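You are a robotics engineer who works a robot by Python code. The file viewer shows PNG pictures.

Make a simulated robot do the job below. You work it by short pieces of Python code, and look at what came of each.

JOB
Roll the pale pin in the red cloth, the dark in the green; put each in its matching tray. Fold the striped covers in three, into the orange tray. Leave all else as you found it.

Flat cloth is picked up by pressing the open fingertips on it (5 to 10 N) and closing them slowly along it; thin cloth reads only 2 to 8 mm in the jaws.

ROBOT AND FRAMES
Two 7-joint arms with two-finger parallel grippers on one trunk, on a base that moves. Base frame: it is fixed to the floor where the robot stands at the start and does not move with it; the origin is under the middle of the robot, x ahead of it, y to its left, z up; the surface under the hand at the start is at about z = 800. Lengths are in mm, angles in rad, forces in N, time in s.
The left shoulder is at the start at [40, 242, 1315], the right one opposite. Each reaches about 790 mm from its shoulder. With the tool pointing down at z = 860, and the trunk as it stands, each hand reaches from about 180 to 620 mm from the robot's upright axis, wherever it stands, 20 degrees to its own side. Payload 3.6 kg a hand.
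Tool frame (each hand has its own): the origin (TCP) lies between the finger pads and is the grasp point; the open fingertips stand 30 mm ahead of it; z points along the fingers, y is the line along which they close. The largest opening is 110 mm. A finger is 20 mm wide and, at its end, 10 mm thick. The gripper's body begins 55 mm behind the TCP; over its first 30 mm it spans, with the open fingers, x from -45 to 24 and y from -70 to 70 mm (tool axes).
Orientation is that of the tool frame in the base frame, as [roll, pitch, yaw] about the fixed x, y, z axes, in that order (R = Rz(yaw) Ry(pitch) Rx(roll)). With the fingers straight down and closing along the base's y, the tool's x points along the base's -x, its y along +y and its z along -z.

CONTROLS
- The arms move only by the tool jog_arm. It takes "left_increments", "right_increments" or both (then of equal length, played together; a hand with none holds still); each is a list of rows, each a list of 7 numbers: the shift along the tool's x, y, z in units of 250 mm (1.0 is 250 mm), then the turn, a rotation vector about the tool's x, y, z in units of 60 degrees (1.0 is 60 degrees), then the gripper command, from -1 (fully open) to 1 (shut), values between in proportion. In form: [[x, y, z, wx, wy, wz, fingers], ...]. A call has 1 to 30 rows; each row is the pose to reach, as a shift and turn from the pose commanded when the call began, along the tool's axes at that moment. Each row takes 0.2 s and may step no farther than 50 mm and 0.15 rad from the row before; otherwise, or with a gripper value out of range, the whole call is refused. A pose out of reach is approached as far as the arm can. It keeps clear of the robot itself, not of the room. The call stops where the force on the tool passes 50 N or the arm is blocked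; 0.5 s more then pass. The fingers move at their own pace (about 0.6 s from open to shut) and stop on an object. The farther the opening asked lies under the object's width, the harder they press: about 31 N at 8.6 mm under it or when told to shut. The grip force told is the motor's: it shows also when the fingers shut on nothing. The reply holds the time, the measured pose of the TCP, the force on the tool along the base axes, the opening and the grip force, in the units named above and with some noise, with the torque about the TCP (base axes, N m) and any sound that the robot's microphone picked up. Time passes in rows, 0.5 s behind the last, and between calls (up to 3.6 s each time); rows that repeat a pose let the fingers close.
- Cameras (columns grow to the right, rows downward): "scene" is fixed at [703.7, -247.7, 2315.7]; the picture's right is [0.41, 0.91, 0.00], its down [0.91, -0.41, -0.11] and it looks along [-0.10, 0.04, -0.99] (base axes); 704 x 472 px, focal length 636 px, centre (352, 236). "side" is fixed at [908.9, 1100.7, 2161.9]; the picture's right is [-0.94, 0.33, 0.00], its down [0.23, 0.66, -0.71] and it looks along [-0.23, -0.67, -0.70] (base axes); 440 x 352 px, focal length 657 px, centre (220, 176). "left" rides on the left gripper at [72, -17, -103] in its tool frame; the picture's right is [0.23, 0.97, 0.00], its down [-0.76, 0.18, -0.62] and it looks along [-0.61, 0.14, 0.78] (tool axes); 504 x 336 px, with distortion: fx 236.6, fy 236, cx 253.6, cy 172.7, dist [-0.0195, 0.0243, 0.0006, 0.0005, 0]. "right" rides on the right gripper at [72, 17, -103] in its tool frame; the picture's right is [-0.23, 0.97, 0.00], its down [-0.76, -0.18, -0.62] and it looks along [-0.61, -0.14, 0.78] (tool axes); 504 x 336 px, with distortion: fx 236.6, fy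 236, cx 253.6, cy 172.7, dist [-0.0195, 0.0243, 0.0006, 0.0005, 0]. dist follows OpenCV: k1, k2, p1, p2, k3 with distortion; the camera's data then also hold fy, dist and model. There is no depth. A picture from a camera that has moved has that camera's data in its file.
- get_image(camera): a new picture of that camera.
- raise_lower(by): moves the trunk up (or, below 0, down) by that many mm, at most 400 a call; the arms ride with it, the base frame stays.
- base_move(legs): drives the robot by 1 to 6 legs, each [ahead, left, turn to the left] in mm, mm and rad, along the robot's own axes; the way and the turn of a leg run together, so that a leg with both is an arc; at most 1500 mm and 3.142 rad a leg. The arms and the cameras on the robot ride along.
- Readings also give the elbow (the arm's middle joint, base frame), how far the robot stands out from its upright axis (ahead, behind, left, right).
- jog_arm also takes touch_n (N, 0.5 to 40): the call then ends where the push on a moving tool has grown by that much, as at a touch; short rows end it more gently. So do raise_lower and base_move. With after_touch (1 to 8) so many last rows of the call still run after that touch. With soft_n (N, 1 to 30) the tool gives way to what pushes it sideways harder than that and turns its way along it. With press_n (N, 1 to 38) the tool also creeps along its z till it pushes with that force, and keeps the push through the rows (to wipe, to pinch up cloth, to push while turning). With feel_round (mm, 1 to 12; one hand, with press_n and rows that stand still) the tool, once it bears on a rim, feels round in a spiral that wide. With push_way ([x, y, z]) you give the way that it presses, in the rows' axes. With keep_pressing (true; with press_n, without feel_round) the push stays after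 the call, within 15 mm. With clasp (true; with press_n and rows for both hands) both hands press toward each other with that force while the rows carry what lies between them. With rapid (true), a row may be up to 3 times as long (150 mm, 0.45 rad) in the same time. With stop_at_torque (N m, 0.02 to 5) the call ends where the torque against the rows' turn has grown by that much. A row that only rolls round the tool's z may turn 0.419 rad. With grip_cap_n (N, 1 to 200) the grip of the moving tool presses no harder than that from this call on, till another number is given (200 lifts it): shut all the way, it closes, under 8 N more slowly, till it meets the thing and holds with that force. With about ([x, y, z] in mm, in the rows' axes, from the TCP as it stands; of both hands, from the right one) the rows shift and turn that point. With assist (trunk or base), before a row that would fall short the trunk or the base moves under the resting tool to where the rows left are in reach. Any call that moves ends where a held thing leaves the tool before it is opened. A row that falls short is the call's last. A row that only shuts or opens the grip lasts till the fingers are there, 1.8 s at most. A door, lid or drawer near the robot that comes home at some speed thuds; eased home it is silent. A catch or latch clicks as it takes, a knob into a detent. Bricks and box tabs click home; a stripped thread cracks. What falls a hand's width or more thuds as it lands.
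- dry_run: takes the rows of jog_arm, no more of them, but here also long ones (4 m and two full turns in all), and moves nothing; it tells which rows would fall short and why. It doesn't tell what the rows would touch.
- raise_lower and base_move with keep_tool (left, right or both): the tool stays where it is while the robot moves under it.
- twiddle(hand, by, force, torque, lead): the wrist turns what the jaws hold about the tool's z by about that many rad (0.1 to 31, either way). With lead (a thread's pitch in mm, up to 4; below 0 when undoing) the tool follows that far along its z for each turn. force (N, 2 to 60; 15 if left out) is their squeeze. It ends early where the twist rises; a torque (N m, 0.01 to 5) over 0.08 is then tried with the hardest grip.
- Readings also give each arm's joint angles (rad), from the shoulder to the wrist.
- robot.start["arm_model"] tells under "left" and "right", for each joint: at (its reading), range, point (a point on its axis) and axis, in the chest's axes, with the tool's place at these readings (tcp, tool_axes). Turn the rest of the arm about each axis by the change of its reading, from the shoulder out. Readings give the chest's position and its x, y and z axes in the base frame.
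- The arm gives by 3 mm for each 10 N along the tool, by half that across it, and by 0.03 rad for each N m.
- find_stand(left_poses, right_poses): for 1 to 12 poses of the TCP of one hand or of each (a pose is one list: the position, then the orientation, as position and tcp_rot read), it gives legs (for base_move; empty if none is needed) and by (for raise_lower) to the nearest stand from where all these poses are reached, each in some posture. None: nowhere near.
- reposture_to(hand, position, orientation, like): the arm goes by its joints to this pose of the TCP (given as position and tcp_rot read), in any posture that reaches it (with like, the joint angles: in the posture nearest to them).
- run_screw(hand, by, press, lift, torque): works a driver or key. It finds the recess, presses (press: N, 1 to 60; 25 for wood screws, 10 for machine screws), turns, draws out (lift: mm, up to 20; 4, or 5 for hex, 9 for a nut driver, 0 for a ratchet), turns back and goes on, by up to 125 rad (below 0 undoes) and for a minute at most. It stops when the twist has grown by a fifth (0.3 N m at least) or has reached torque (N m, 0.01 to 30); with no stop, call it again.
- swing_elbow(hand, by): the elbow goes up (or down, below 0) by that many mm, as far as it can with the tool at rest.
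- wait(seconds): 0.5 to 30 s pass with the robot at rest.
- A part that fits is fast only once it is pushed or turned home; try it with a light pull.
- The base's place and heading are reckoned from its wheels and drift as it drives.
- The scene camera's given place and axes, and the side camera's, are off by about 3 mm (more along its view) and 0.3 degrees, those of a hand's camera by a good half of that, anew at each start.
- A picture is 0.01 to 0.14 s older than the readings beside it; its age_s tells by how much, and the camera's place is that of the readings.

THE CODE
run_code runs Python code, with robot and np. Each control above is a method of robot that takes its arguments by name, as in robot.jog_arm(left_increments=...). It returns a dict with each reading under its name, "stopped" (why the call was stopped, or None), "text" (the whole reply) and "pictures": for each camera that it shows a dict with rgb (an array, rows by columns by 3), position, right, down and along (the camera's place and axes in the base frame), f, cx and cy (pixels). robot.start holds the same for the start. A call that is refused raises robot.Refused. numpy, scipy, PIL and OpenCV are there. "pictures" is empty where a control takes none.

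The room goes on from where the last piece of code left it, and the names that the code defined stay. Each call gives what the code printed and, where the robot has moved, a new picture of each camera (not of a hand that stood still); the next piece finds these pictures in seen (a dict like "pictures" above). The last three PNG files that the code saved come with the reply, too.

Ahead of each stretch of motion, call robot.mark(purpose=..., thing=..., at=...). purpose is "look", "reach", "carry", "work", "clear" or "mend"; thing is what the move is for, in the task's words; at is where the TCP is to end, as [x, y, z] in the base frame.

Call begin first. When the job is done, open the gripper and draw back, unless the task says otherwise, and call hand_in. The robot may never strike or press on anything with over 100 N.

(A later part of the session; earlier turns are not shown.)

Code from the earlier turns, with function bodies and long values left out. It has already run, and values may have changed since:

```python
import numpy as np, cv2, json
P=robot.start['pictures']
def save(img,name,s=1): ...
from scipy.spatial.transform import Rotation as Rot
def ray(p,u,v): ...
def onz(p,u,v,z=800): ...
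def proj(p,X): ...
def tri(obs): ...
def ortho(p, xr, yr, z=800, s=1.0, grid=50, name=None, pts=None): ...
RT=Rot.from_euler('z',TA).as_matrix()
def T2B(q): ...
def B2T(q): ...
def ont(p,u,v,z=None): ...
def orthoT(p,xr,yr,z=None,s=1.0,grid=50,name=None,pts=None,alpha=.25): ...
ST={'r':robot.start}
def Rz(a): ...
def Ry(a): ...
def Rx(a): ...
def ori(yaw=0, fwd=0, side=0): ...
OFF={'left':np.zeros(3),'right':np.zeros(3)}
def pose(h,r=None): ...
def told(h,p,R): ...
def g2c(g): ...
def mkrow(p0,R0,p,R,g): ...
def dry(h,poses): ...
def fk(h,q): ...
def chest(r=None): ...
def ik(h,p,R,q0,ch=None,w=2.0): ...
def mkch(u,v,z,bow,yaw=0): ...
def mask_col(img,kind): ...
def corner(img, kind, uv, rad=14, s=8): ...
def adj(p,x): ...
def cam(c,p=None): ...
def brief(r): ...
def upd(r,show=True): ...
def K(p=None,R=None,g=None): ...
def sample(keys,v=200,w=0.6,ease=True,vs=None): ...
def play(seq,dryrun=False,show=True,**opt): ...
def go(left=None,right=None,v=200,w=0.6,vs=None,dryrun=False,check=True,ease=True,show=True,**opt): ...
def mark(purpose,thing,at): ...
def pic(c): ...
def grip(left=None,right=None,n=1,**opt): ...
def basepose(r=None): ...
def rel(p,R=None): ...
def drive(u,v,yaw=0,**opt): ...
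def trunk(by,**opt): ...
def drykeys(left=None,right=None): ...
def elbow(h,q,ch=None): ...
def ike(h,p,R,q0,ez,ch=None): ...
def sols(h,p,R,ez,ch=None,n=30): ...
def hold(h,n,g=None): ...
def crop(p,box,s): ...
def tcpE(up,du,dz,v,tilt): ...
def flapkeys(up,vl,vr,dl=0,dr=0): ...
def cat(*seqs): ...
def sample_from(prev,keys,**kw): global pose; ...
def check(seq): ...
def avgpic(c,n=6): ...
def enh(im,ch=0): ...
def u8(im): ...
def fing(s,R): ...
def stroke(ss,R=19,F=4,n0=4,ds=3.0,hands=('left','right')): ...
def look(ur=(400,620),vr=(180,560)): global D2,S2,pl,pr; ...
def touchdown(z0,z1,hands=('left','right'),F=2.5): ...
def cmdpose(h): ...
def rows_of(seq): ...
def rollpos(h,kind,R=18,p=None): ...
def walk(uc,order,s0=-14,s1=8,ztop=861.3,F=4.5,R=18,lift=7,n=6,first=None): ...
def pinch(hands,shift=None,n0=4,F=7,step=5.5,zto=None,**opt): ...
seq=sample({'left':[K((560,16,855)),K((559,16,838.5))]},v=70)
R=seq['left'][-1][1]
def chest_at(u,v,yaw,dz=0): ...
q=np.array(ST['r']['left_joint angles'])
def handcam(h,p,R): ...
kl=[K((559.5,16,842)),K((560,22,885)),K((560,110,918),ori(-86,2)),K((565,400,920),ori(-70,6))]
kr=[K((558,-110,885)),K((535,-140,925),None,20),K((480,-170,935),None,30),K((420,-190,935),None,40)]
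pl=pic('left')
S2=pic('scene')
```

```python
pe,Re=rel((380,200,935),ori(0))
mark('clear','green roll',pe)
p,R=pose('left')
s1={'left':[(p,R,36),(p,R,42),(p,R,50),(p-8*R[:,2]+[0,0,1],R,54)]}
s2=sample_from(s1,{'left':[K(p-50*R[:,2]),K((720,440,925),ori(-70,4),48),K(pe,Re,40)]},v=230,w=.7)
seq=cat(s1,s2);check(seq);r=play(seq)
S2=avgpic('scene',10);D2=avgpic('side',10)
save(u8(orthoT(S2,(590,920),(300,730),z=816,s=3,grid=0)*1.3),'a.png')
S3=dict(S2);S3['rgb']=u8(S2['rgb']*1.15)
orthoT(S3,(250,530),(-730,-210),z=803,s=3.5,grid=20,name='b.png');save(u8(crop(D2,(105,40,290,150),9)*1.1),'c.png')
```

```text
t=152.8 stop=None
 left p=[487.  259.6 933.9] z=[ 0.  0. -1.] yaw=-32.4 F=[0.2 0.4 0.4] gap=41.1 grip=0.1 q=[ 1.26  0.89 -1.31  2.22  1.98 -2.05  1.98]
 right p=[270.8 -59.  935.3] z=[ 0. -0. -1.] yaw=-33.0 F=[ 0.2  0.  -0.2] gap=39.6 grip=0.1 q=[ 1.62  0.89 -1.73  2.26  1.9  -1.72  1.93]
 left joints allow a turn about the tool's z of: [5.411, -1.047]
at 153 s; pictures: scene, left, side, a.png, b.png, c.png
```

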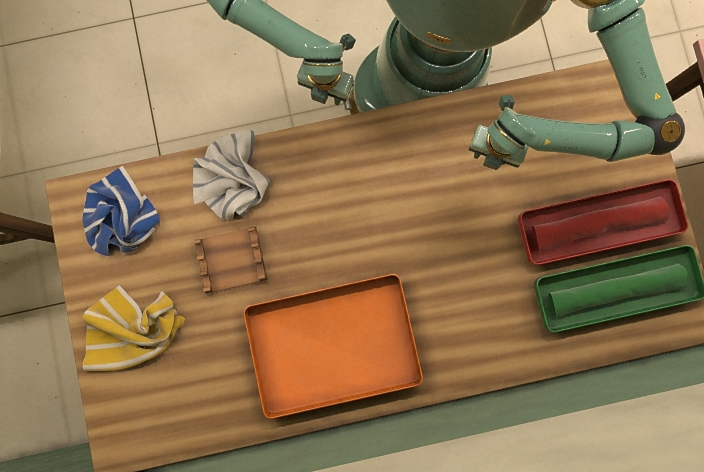

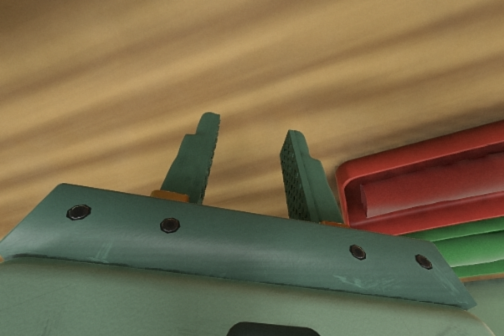

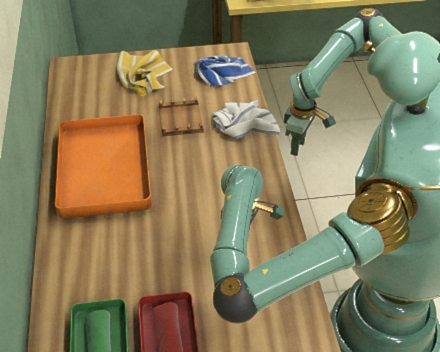

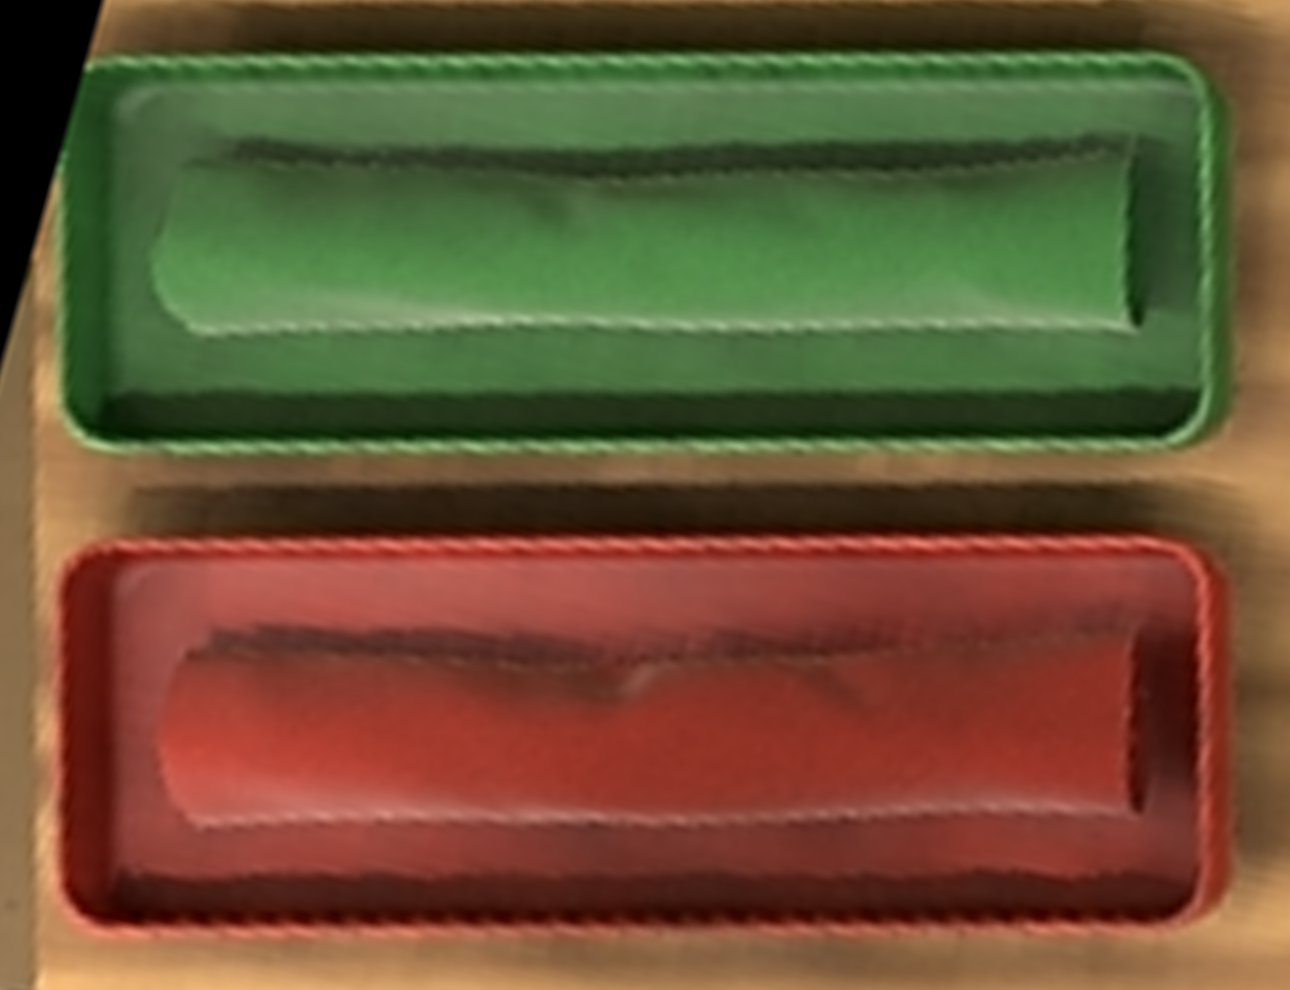

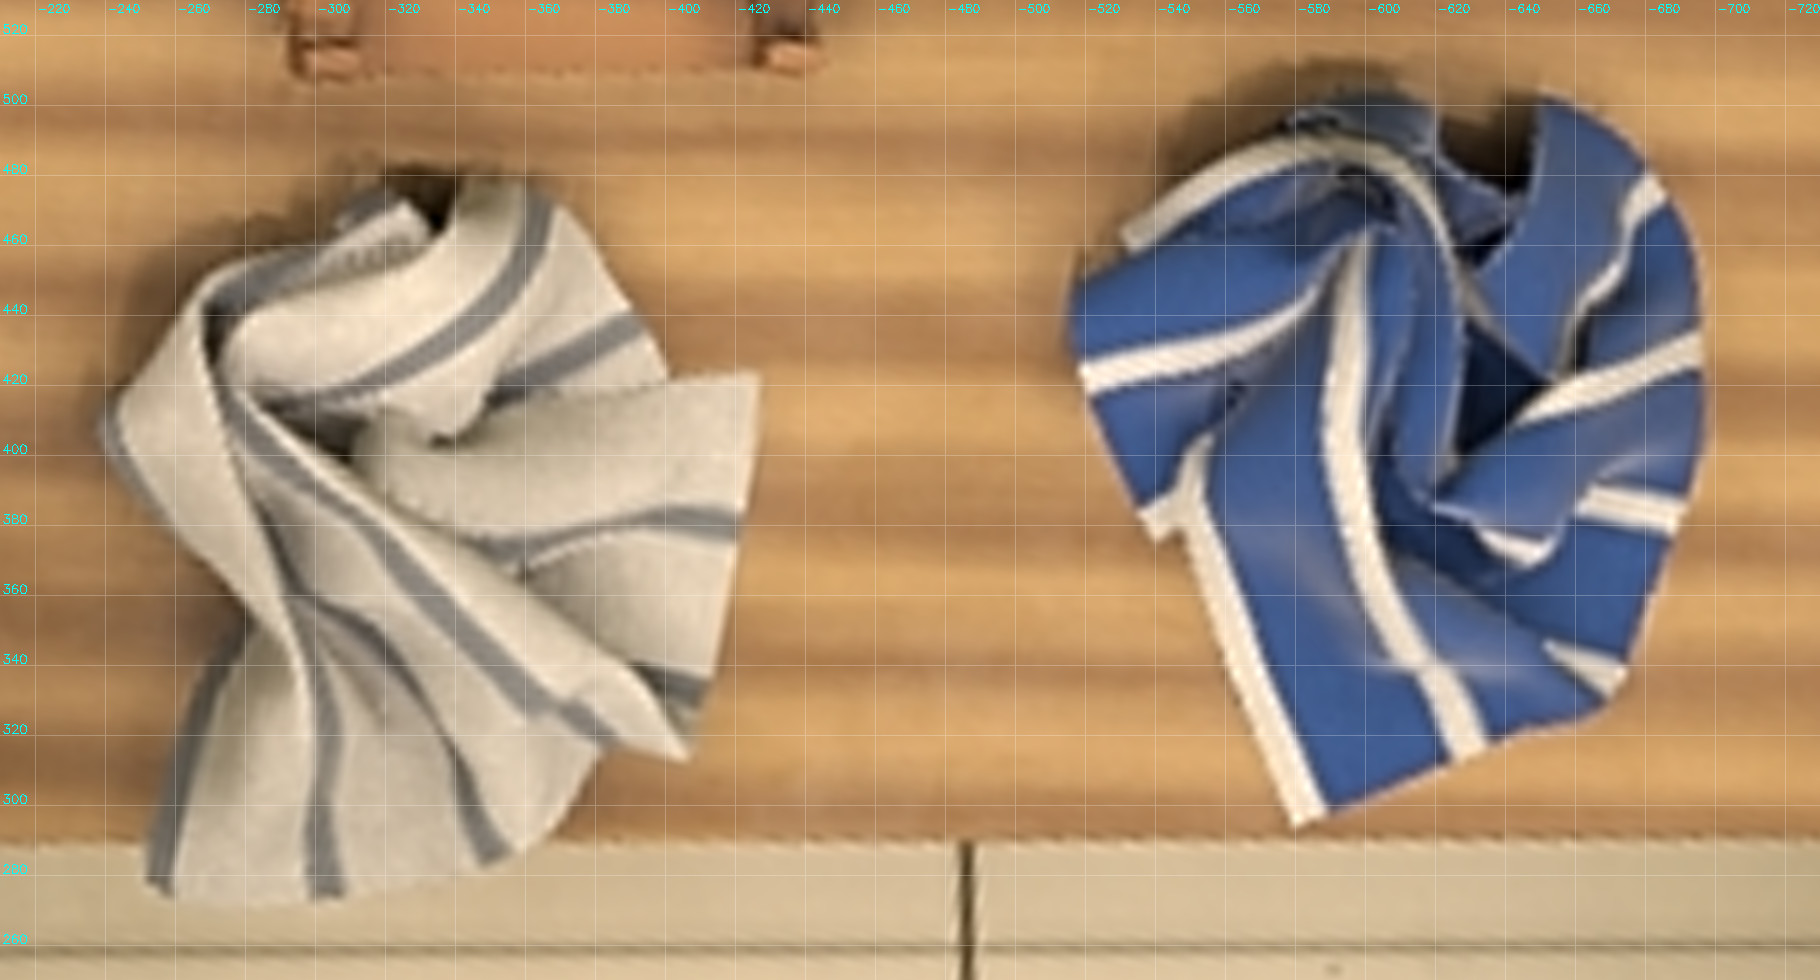

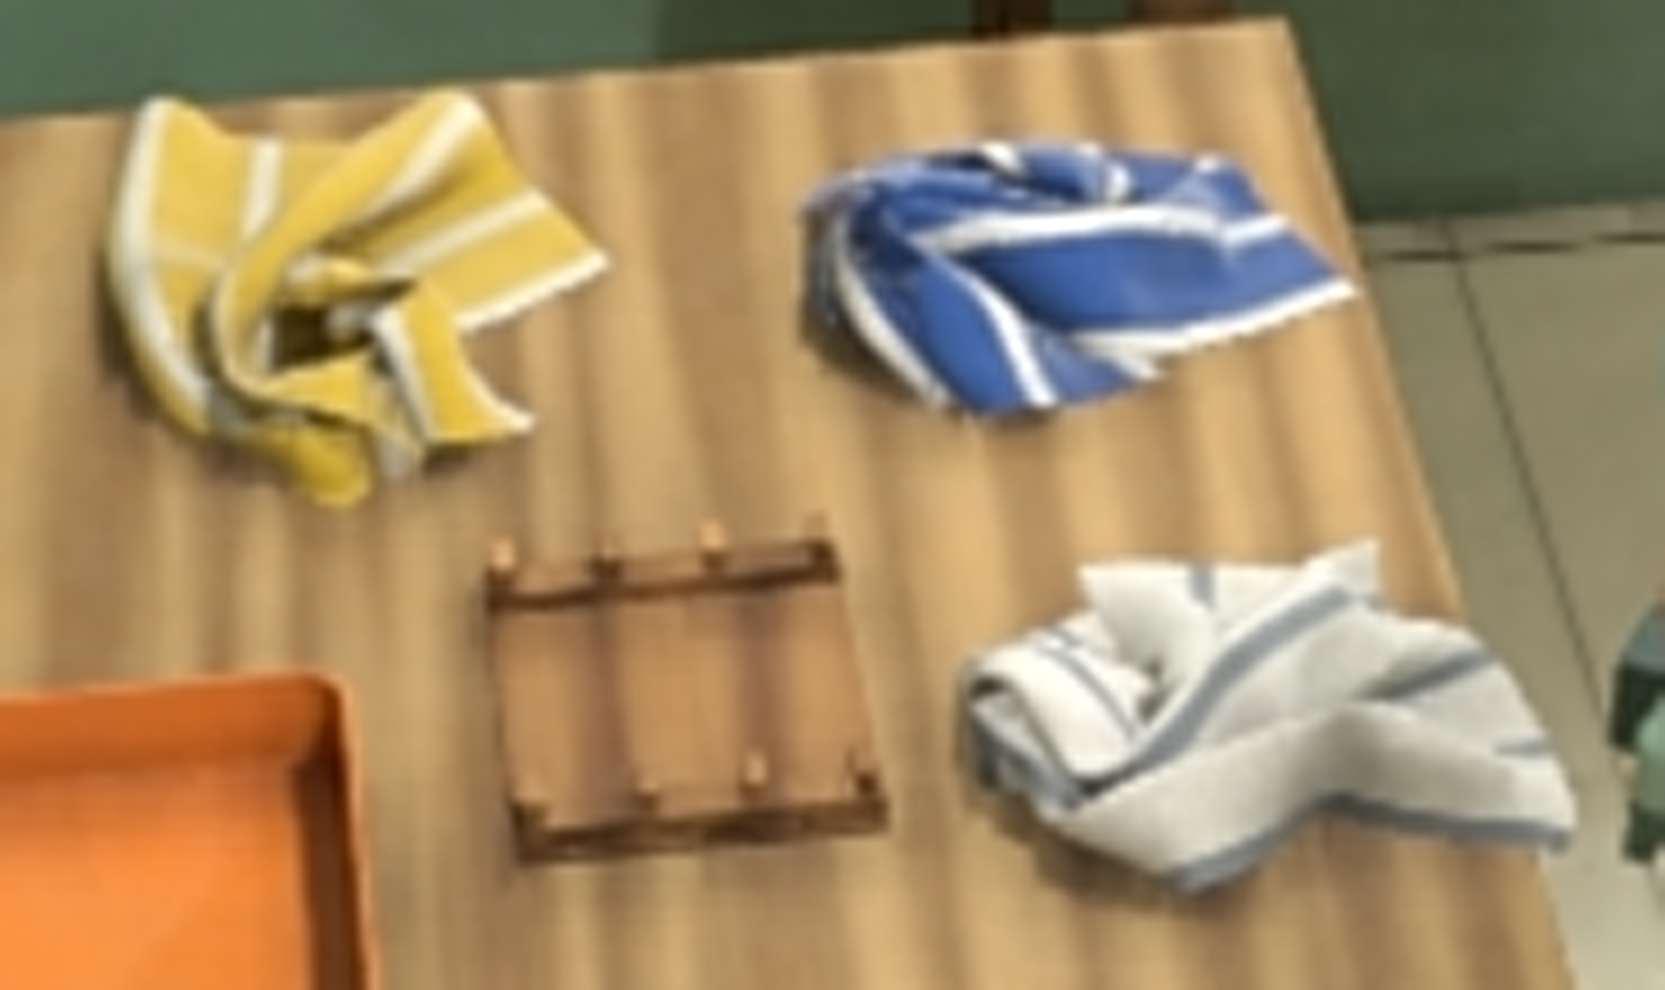

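```python
Scov=S2;Dcov=D2
mark('reach','grey striped cover',(300,-277,829))
r=drive(60,-175,0)
pl=pic('left');pr=pic('right');S2=pic('scene')
a=orthoT(pr,(260,660),(-560,-180),z=803,s=2.4,grid=20);b=orthoT(Scov,(260,660),(-560,-180),z=803,s=2.4,grid=20);save(np.hstack([a,u8(b)]),'a.png')
```

```text
t=156.0 stop=None
 left p=[438.    1.9 934.4] z=[-0.  0. -1.] yaw=-1.3 F=[-0.1  0.3  0.4] gap=41.1 grip=0.0 q=[ 1.26  0.89 -1.31  2.22  1.98 -2.05  1.98]
 right p=[ 420.2 -383.1  935.3] z=[ 0.  0. -1.] yaw=-1.9 F=[-0.1  0.2  0. ] gap=39.6 grip=0.0 q=[ 1.62  0.89 -1.73  2.26  1.9  -1.72  1.93]
base (array([  55.84, -184.41,    0.  ]), np.float64(-0.02600735789477132)) [63.6, -200.3, 1197.2] [430.0, 300.0, 540.0, 530.0]
at 156 s; pictures: scene, right, left, side, a.png
```

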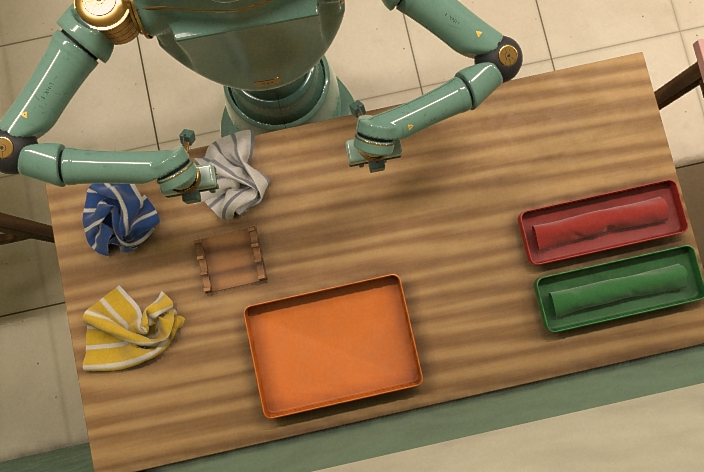

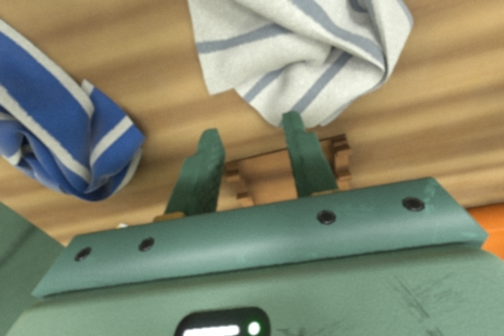

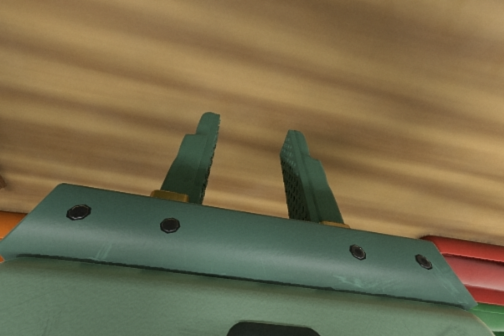

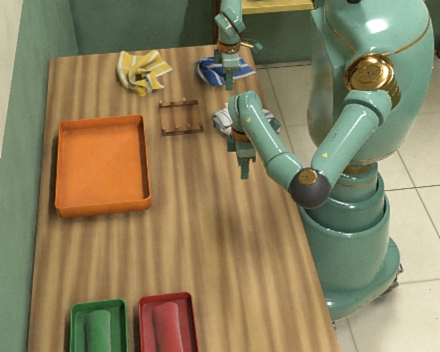

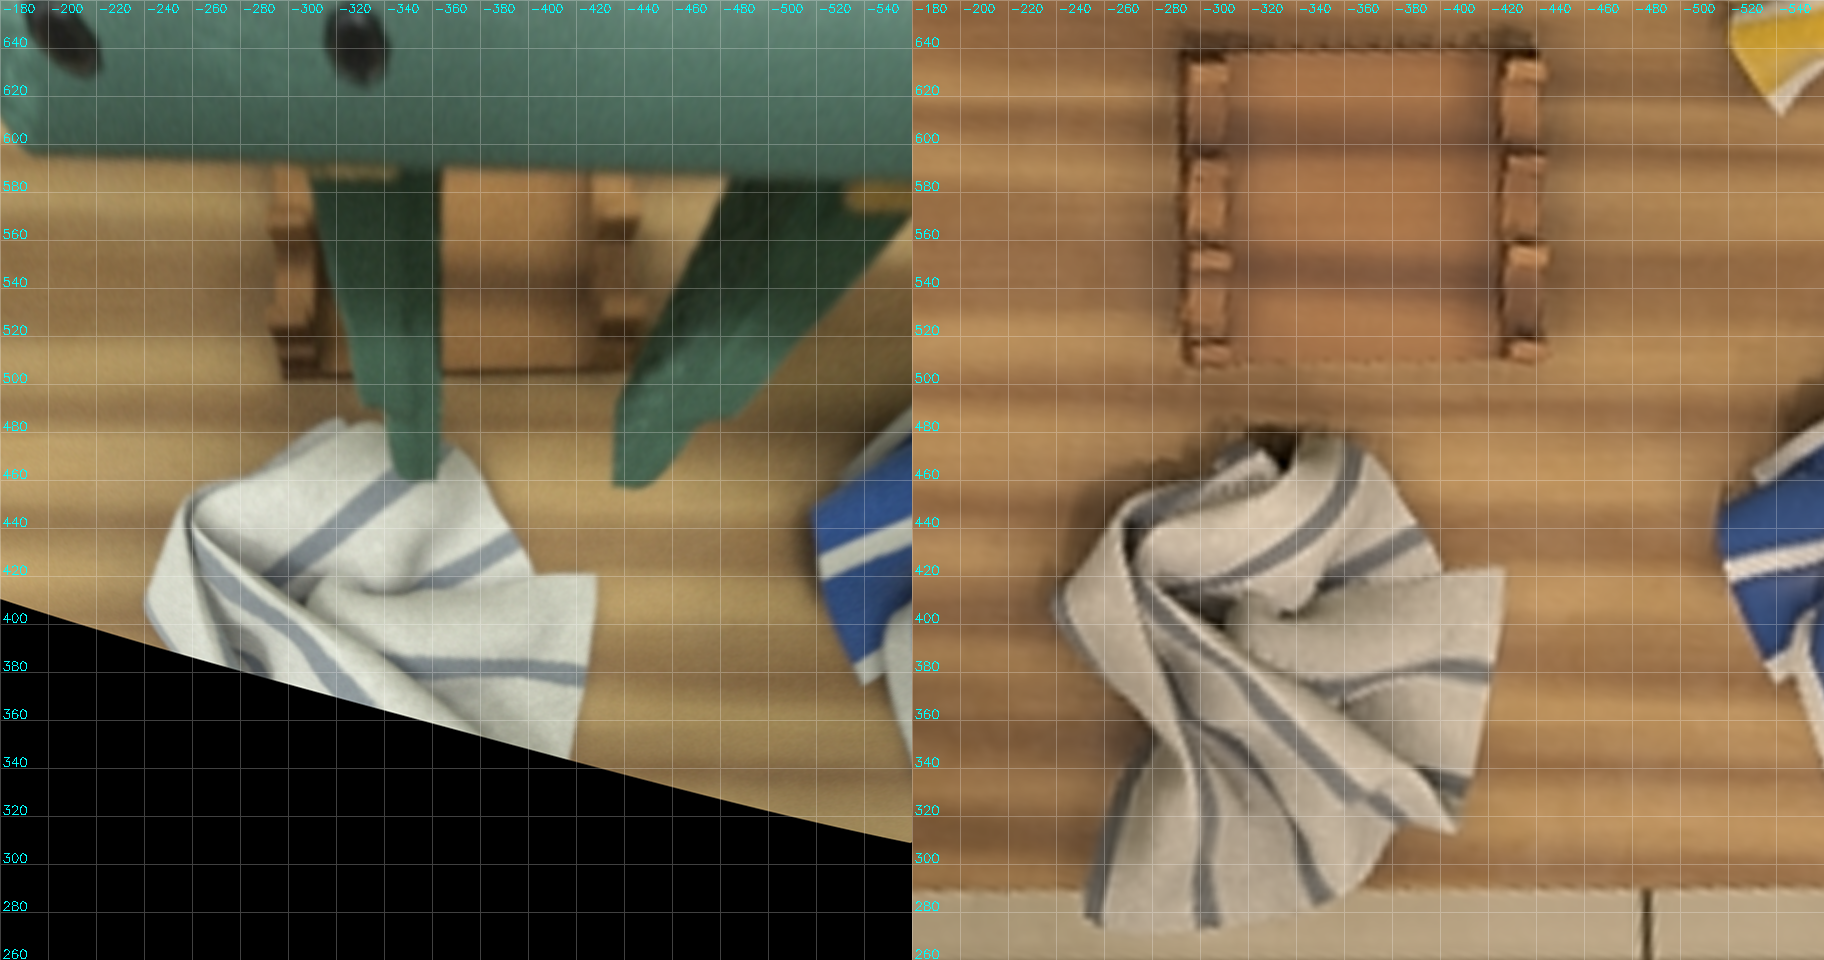

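```python
OFF['right']=np.array([-7.,0,0]);OFF['left']=np.array([-3.,1,0])
for y in(0,-20,-45,-90):
    print(y,end=' ');drykeys(left=[K((360,-150,910),ori(y/2)),K((302,-277,880),ori(y)),K((302,-277,829))],right=[K((420,-440,930)),K(),K()])
for t in(30,45,60):
    print('hang',t,end=' ');drykeys(left=[K((480,-10,1000),ori(0,t/2)),K((560,-10,1150),ori(0,t)),K((660,-10,1130)),K((380,-10,840),ori(0))],right=[K((480,-270,1000),ori(0,t/2)),K((560,-270,1150),ori(0,t)),K((660,-270,1130)),K((380,-270,840),ori(0))])
for t in(30,40,50):
    print('tray',t,end=' ');drykeys(left=[K((470,-10,829),ori(-90)),K((520,-20,1060),ori(-90,t/2)),K((730,-43,1050),ori(-90,t)),K((825,-43,930)),K((735,-43,850),ori(-90,20))],right=[K((470,-270,829),ori(90)),K((520,-280,1060),ori(90,t/2)),K((730,-293,1050),ori(90,t)),K((825,-293,930)),K((735,-293,850),ori(90,20))])
```

```text
0 left hand would fall short: row 2, 3 (row 2: the arm would meet the robot's body; short by 119.0 mm and 0.0 rad; another posture of the arm reaches the last pose; with assist the robot looks for a place from which the rows are in reach)
-20 left hand would fall short: row 2, 3 (row 2: the arm would meet the robot's body; short by 119.0 mm and 0.157 rad; another posture of the arm reaches the last pose; with assist the robot looks for a place from which the rows are in reach)
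-45 left hand would fall short: row 2, 3 (row 2: the arm would meet the robot's body; short by 110.0 mm and 0.297 rad; another posture of the arm reaches the last pose; with assist the robot looks for a place from which the rows are in reach)
-90 every row is in reach
hang 30 every row is in reach
hang 45 every row is in reach
hang 60 every row is in reach
tray 30 left hand would fall short: row 4 (row 4: the arm is stretched; short by 16.0 mm and 0.0 rad; another posture of the arm reaches the last pose; with assist the robot looks for a place from which the rows are in reach)
right hand would fall short: row 4, 5 (row 4: the arm is stretched; short by 36.0 mm and 0.0 rad; another posture of the arm reaches the last pose; with assist the robot looks for a place from which the rows are in reach)
tray 40 right hand would fall short: row 4 (row 4: the arm is stretched; short by 4.0 mm and 0.0 rad; another posture of the arm reaches the last pose; with assist the robot looks for a place from which the rows are in reach)
tray 50 every row is in reach
at 156 s; pictures: scene, side
```

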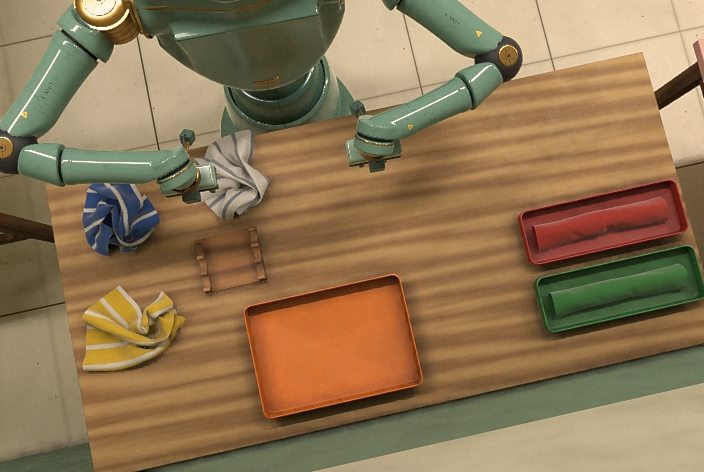

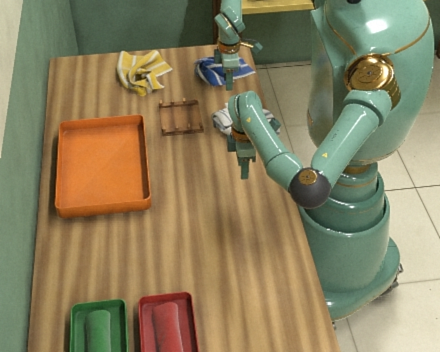

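```python
r=go(left=[K((385,-130,915),ori(-55),36),K((325,-262,885),ori(-100),32),K((317,-277,850),ori(-104),31)],right=[K((420,-420,933),ori(35)),K((420,-450,930),ori(75),36),K((420,-455,930),ori(85))],v=200,w=.7)
pl=pic('left');a=orthoT(pl,(240,420),(-380,-200),z=801,s=4,grid=20);b=orthoT(Scov,(240,420),(-380,-200),z=801,s=4,grid=20);save(np.hstack([a,u8(b)]),'a.png')
```

```text
t=159.5 stop=None
 left p=[ 316.7 -276.9  849.9] z=[ 0.  0. -1.] yaw=-104.1 F=[-0.   0.1  0.4] gap=31.8 grip=0.1 q=[ 0.96 -0.06 -1.51  1.83  1.7  -2.31  0.83]
 right p=[ 419.8 -454.9  930.2] z=[-0. -0. -1.] yaw=85.1 F=[0.3 0.3 0.1] gap=36.6 grip=0.1 q=[ 1.47  1.13 -1.58  2.27  1.9  -1.77  0.18]
 left joints allow a turn about the tool's z of: [3.84, -2.094] | right joints allow a turn about the tool's z of: [2.793, -3.316]
at 159 s; pictures: scene, right, left, side, a.png
```

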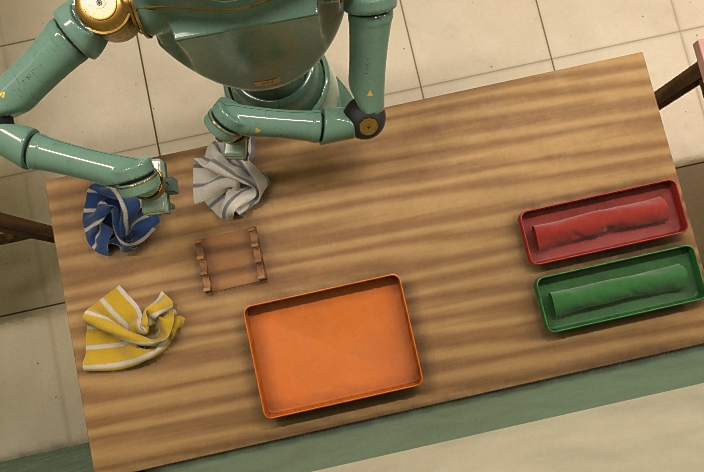

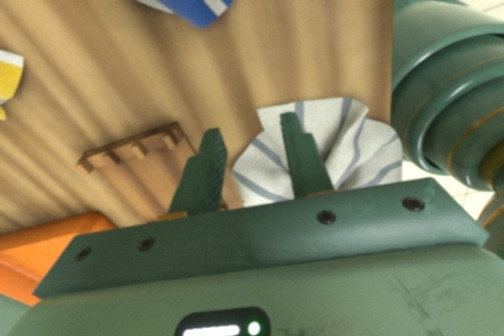

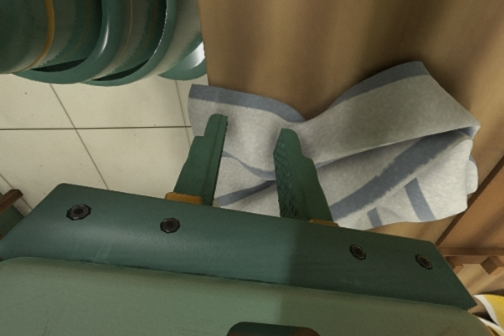

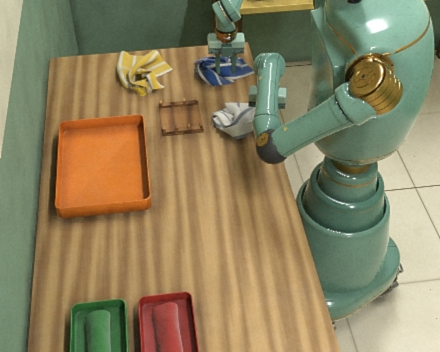

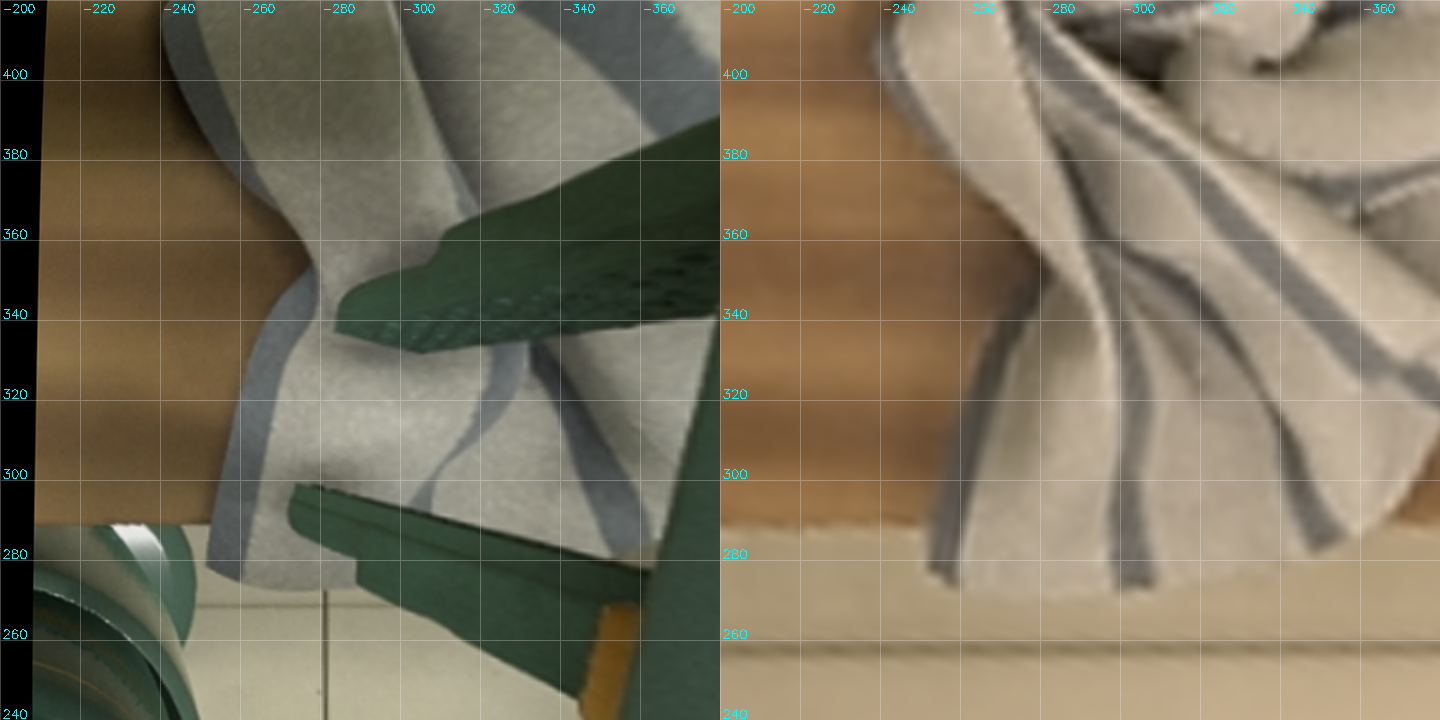

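```python
r=pinch(['left'],zto=834,n0=4)
```

```text
t=167.3 stop=None
 left p=[ 317.7 -277.4  829.7] z=[ 0.01 -0.   -1.  ] yaw=-104.0 F=[0.9 1.3 7.8] gap=3.3 grip=11.2 q=[ 0.91 -0.05 -1.52  1.79  1.6  -2.26  0.75]
 right p=[ 419.9 -454.8  930. ] z=[-0. -0. -1.] yaw=85.0 F=[0.3 0.2 0. ] gap=36.6 grip=0.1 q=[ 1.47  1.13 -1.58  2.26  1.9  -1.77  0.19]
 left joints allow a turn about the tool's z of: [3.665, -2.269]
at 167 s; pictures: scene, left, side
```

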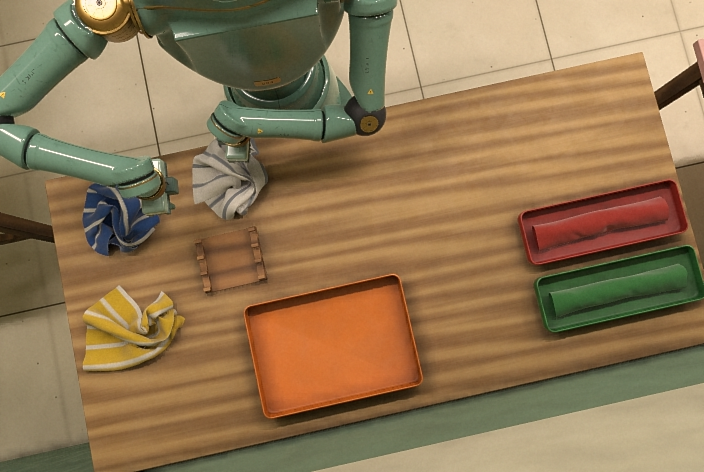

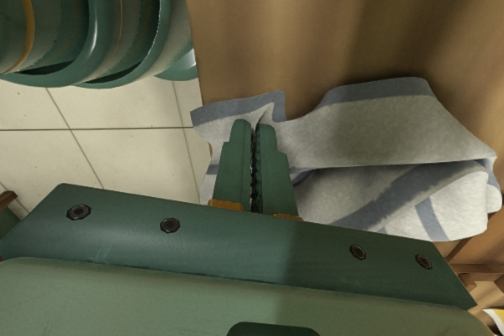

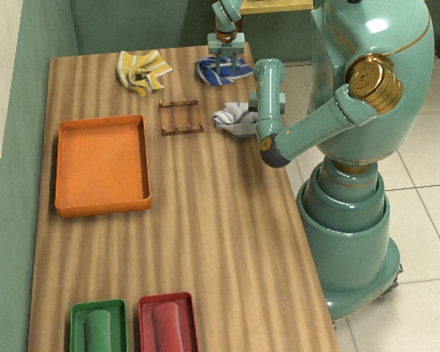

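```python
mark('carry','grey striped cover',(365,-20,840))
r=go(left=[K((322,-268,840)),K((345,-180,845),ori(-97)),K((365,-20,842),ori(-90))],v=130)
S2=pic('scene');D2=pic('side');pl=pic('left')
orthoT(S2,(260,660),(-480,60),z=803,s=3,grid=20,name='a.png');save(u8(crop(D2,(150,80,310,220),7)*1.1),'c.png')
```

```text
t=170.3 stop=None
 left p=[364.4 -18.9 843. ] z=[-0. -0. -1.] yaw=-89.9 F=[ 0.4  0.1 -0.1] gap=2.2 grip=7.8 q=[ 0.81  0.81 -1.25  2.32  1.6  -2.09  0.53]
 right p=[ 420.  -454.7  930. ] z=[-0. -0. -1.] yaw=85.0 F=[ 0.3  0.2 -0.1] gap=36.6 grip=0.1 q=[ 1.47  1.13 -1.58  2.27  1.9  -1.77  0.19]
 left joints allow a turn about the tool's z of: [3.491, -2.443]
at 171 s; pictures: scene, left, side, a.png, c.png
```

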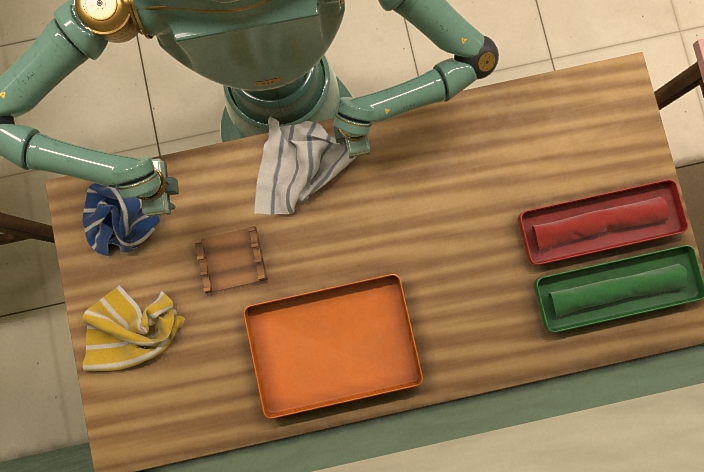

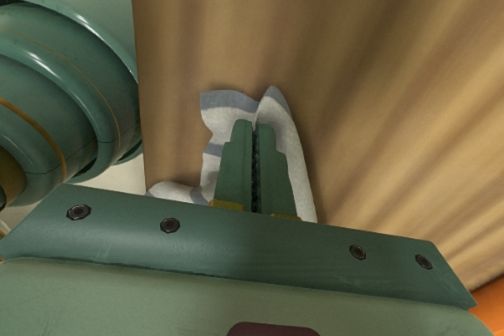

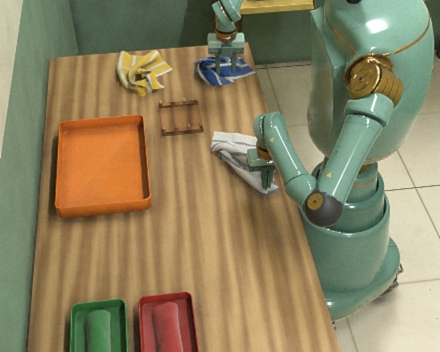

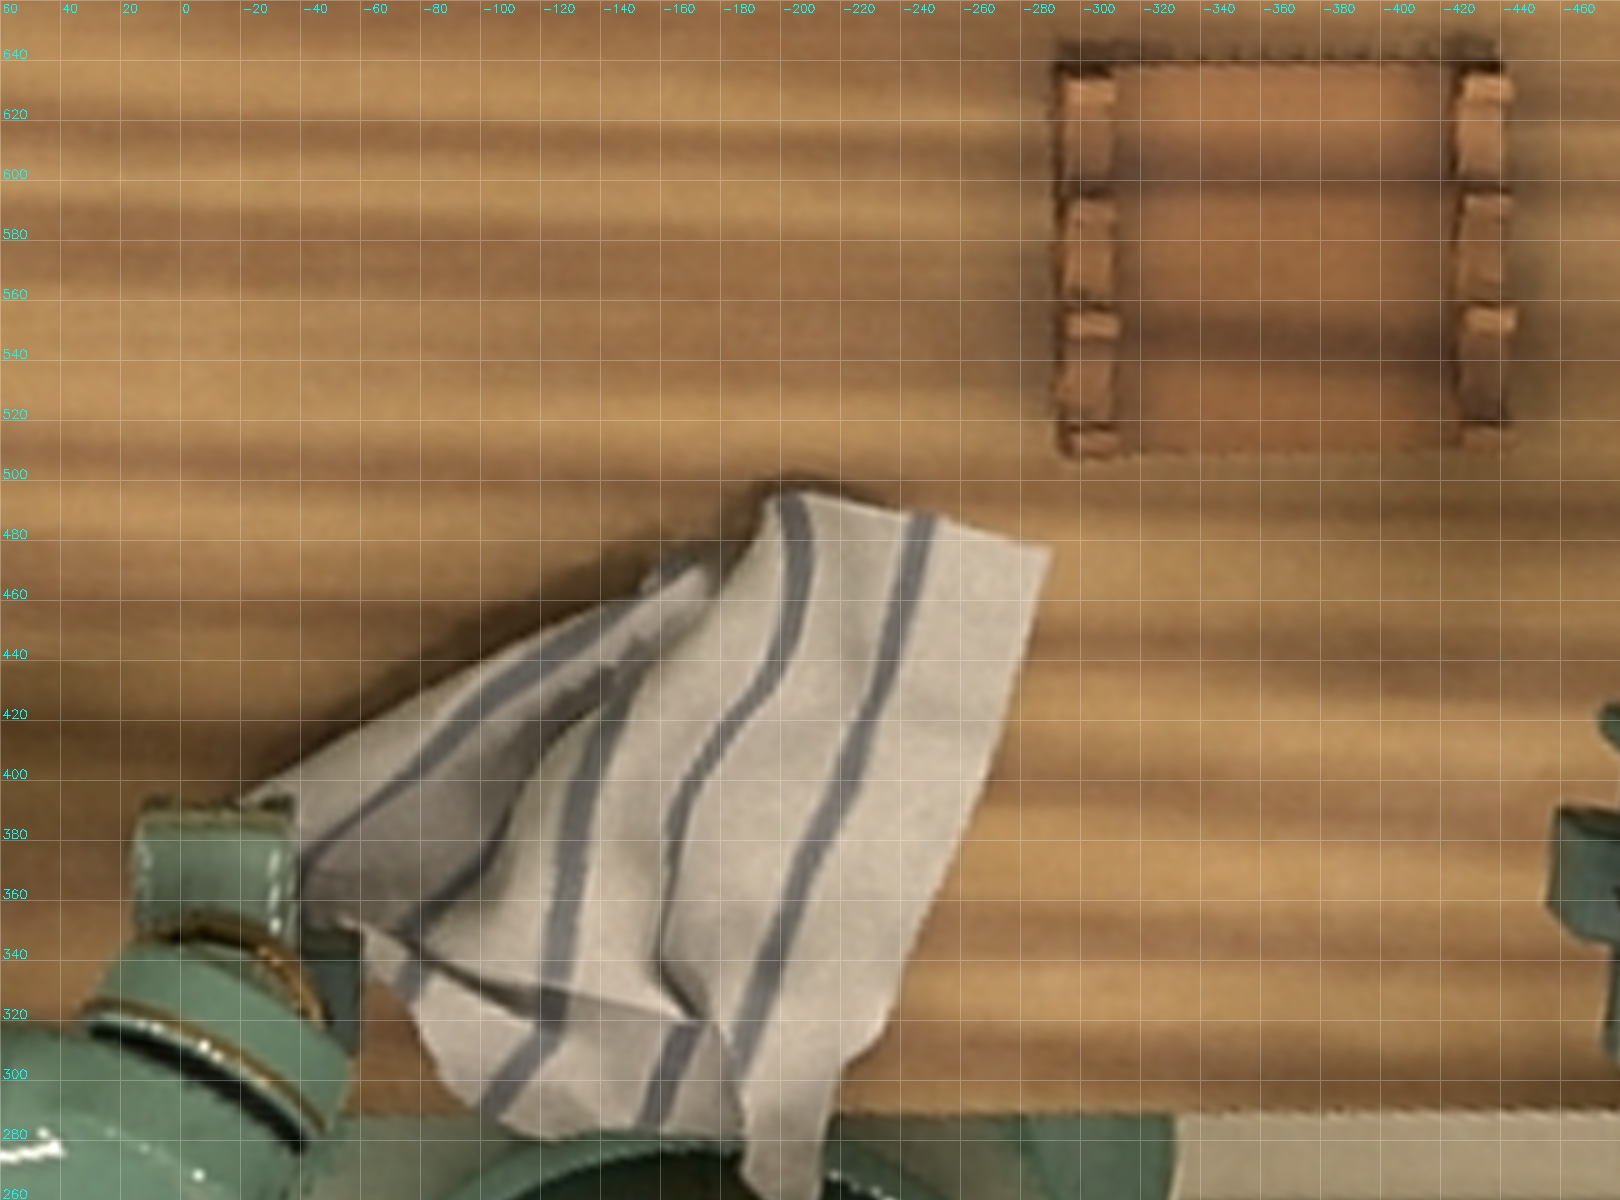

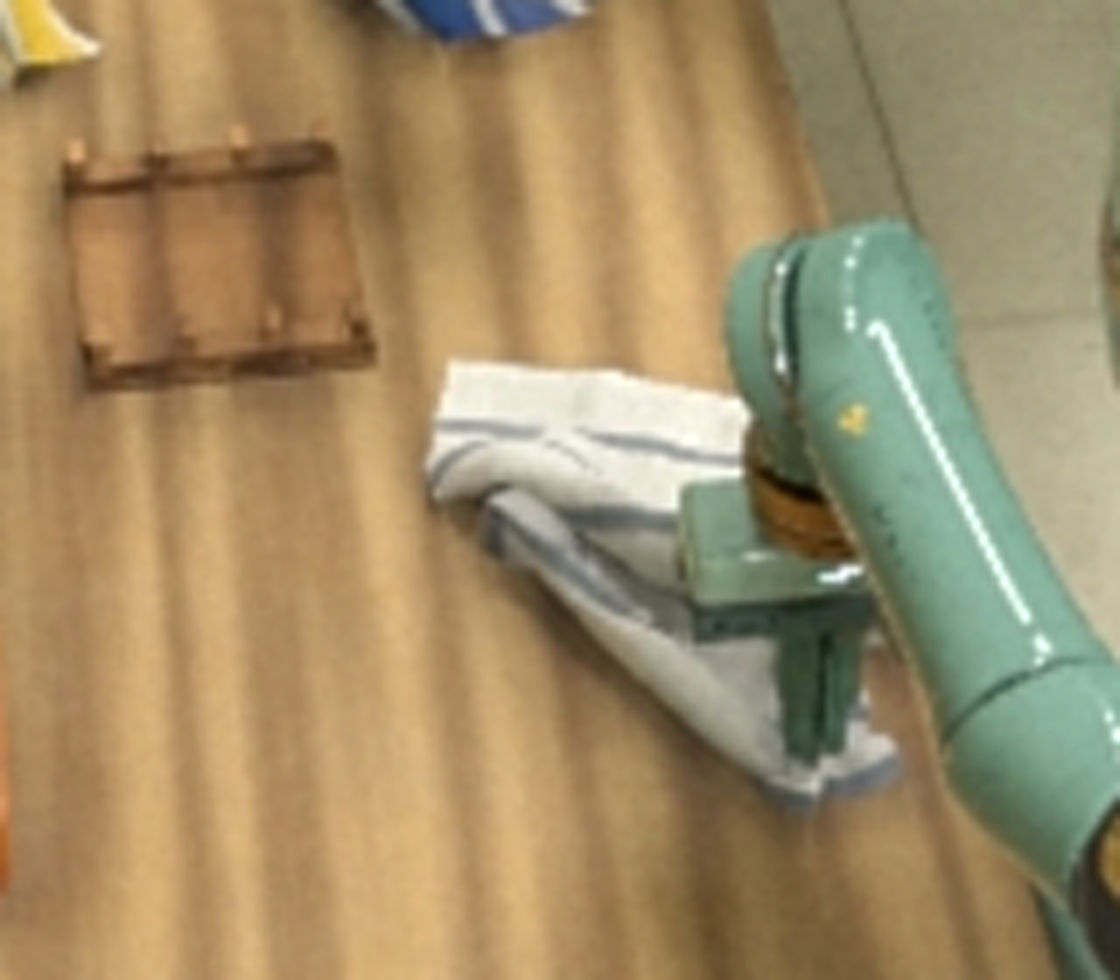

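```python
Sg=S2
kr=[K((370,-310,905),ori(82),33),K((326,-218,880),ori(78),31),K((321,-211,852),ori(77),31)]
drykeys(right=kr+[K((321,-211,829))])
mark('reach','grey striped cover',(321,-211,829))
r=go(right=kr,v=180)
pr=pic('right');a=orthoT(pr,(230,410),(-300,-120),z=803,s=4,grid=20);b=orthoT(Sg,(230,410),(-300,-120),z=803,s=4,grid=20);save(np.hstack([a,u8(b)]),'a.png')
```

```text
every row is in reach
t=173.7 stop=None
 left p=[364.4 -19.  842.1] z=[-0. -0. -1.] yaw=-89.8 F=[0.  0.4 0.3] gap=2.2 grip=8.6 q=[ 0.81  0.81 -1.25  2.32  1.6  -2.08  0.53]
 right p=[ 320.9 -211.   852. ] z=[ 0.01  0.   -1.  ] yaw=77.1 F=[-0.   0.1  0.2] gap=30.7 grip=0.0 q=[ 1.34  0.26 -1.83  2.19  1.64 -1.82  1.2 ]
 right joints allow a turn about the tool's z of: [0.698, -4.189]
at 174 s; pictures: scene, right, side, a.png
```

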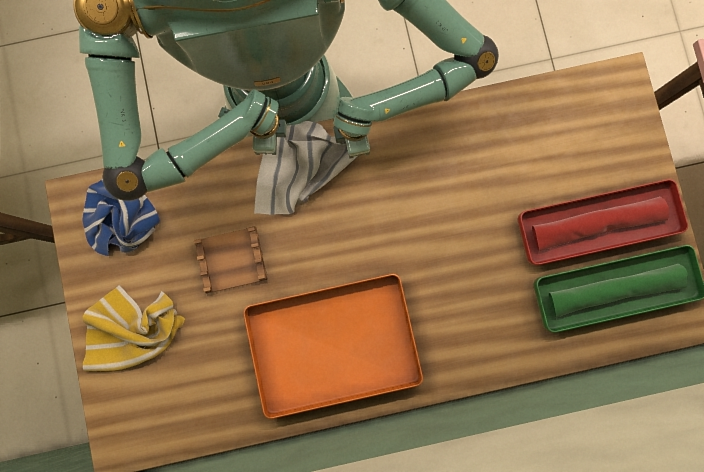

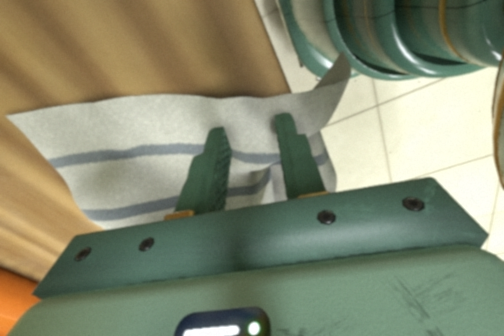

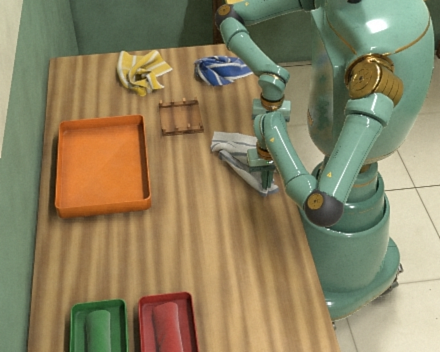

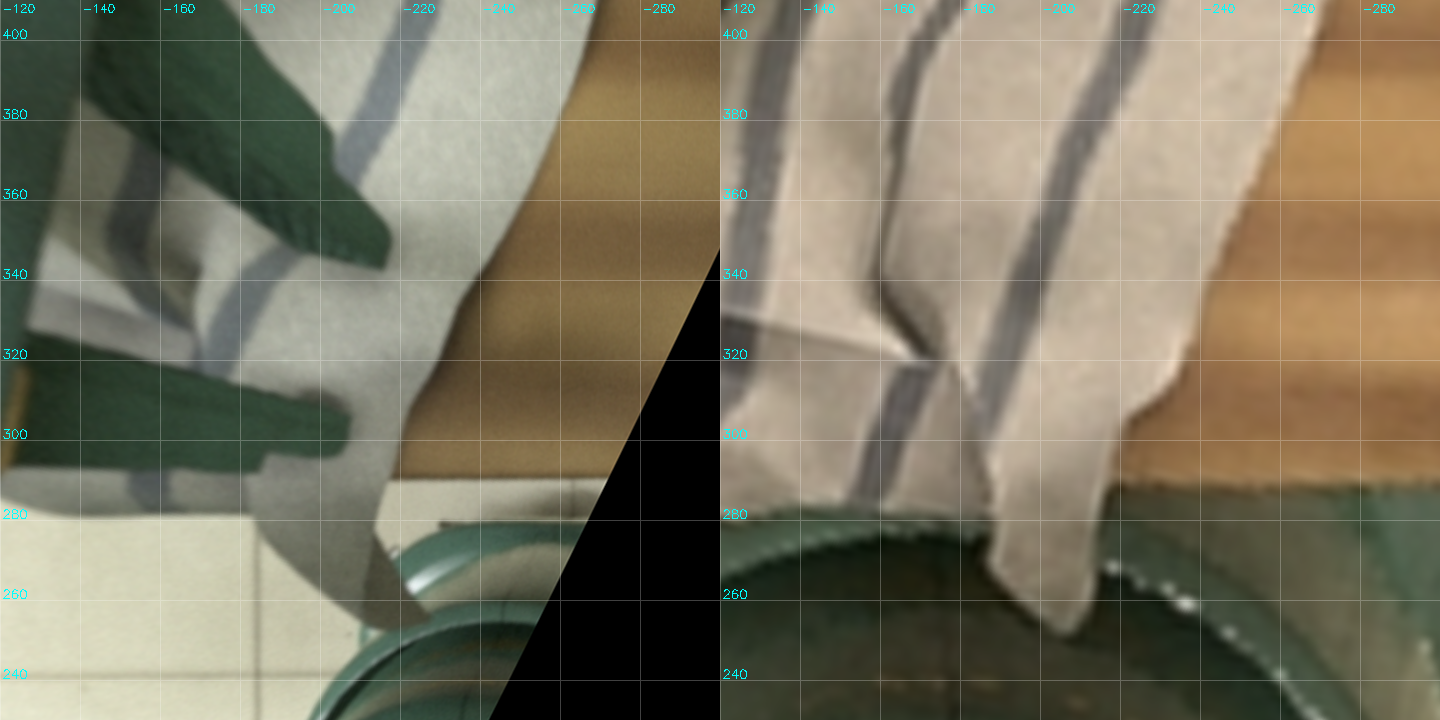

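```python
r=go(right=[K((316.5,-210,842),None,28)],v=60,show=False)
r=pinch(['right'],zto=834,n0=4)
```

```text
t=181.9 stop=None
 left p=[364.  -19.  842.3] z=[-0. -0. -1.] yaw=-89.9 F=[-0.1  0.4  0.3] gap=2.2 grip=7.5 q=[ 0.81  0.81 -1.25  2.32  1.6  -2.08  0.53]
 right p=[ 316.1 -209.1  829.6] z=[-0.  0. -1.] yaw=76.8 F=[-0.5  0.6  6.7] gap=0.0 grip=2.1 q=[ 1.28  0.26 -1.86  2.15  1.56 -1.79  1.17]
 right joints allow a turn about the tool's z of: [1.745, -4.189]
at 182 s; pictures: scene, right, side
```

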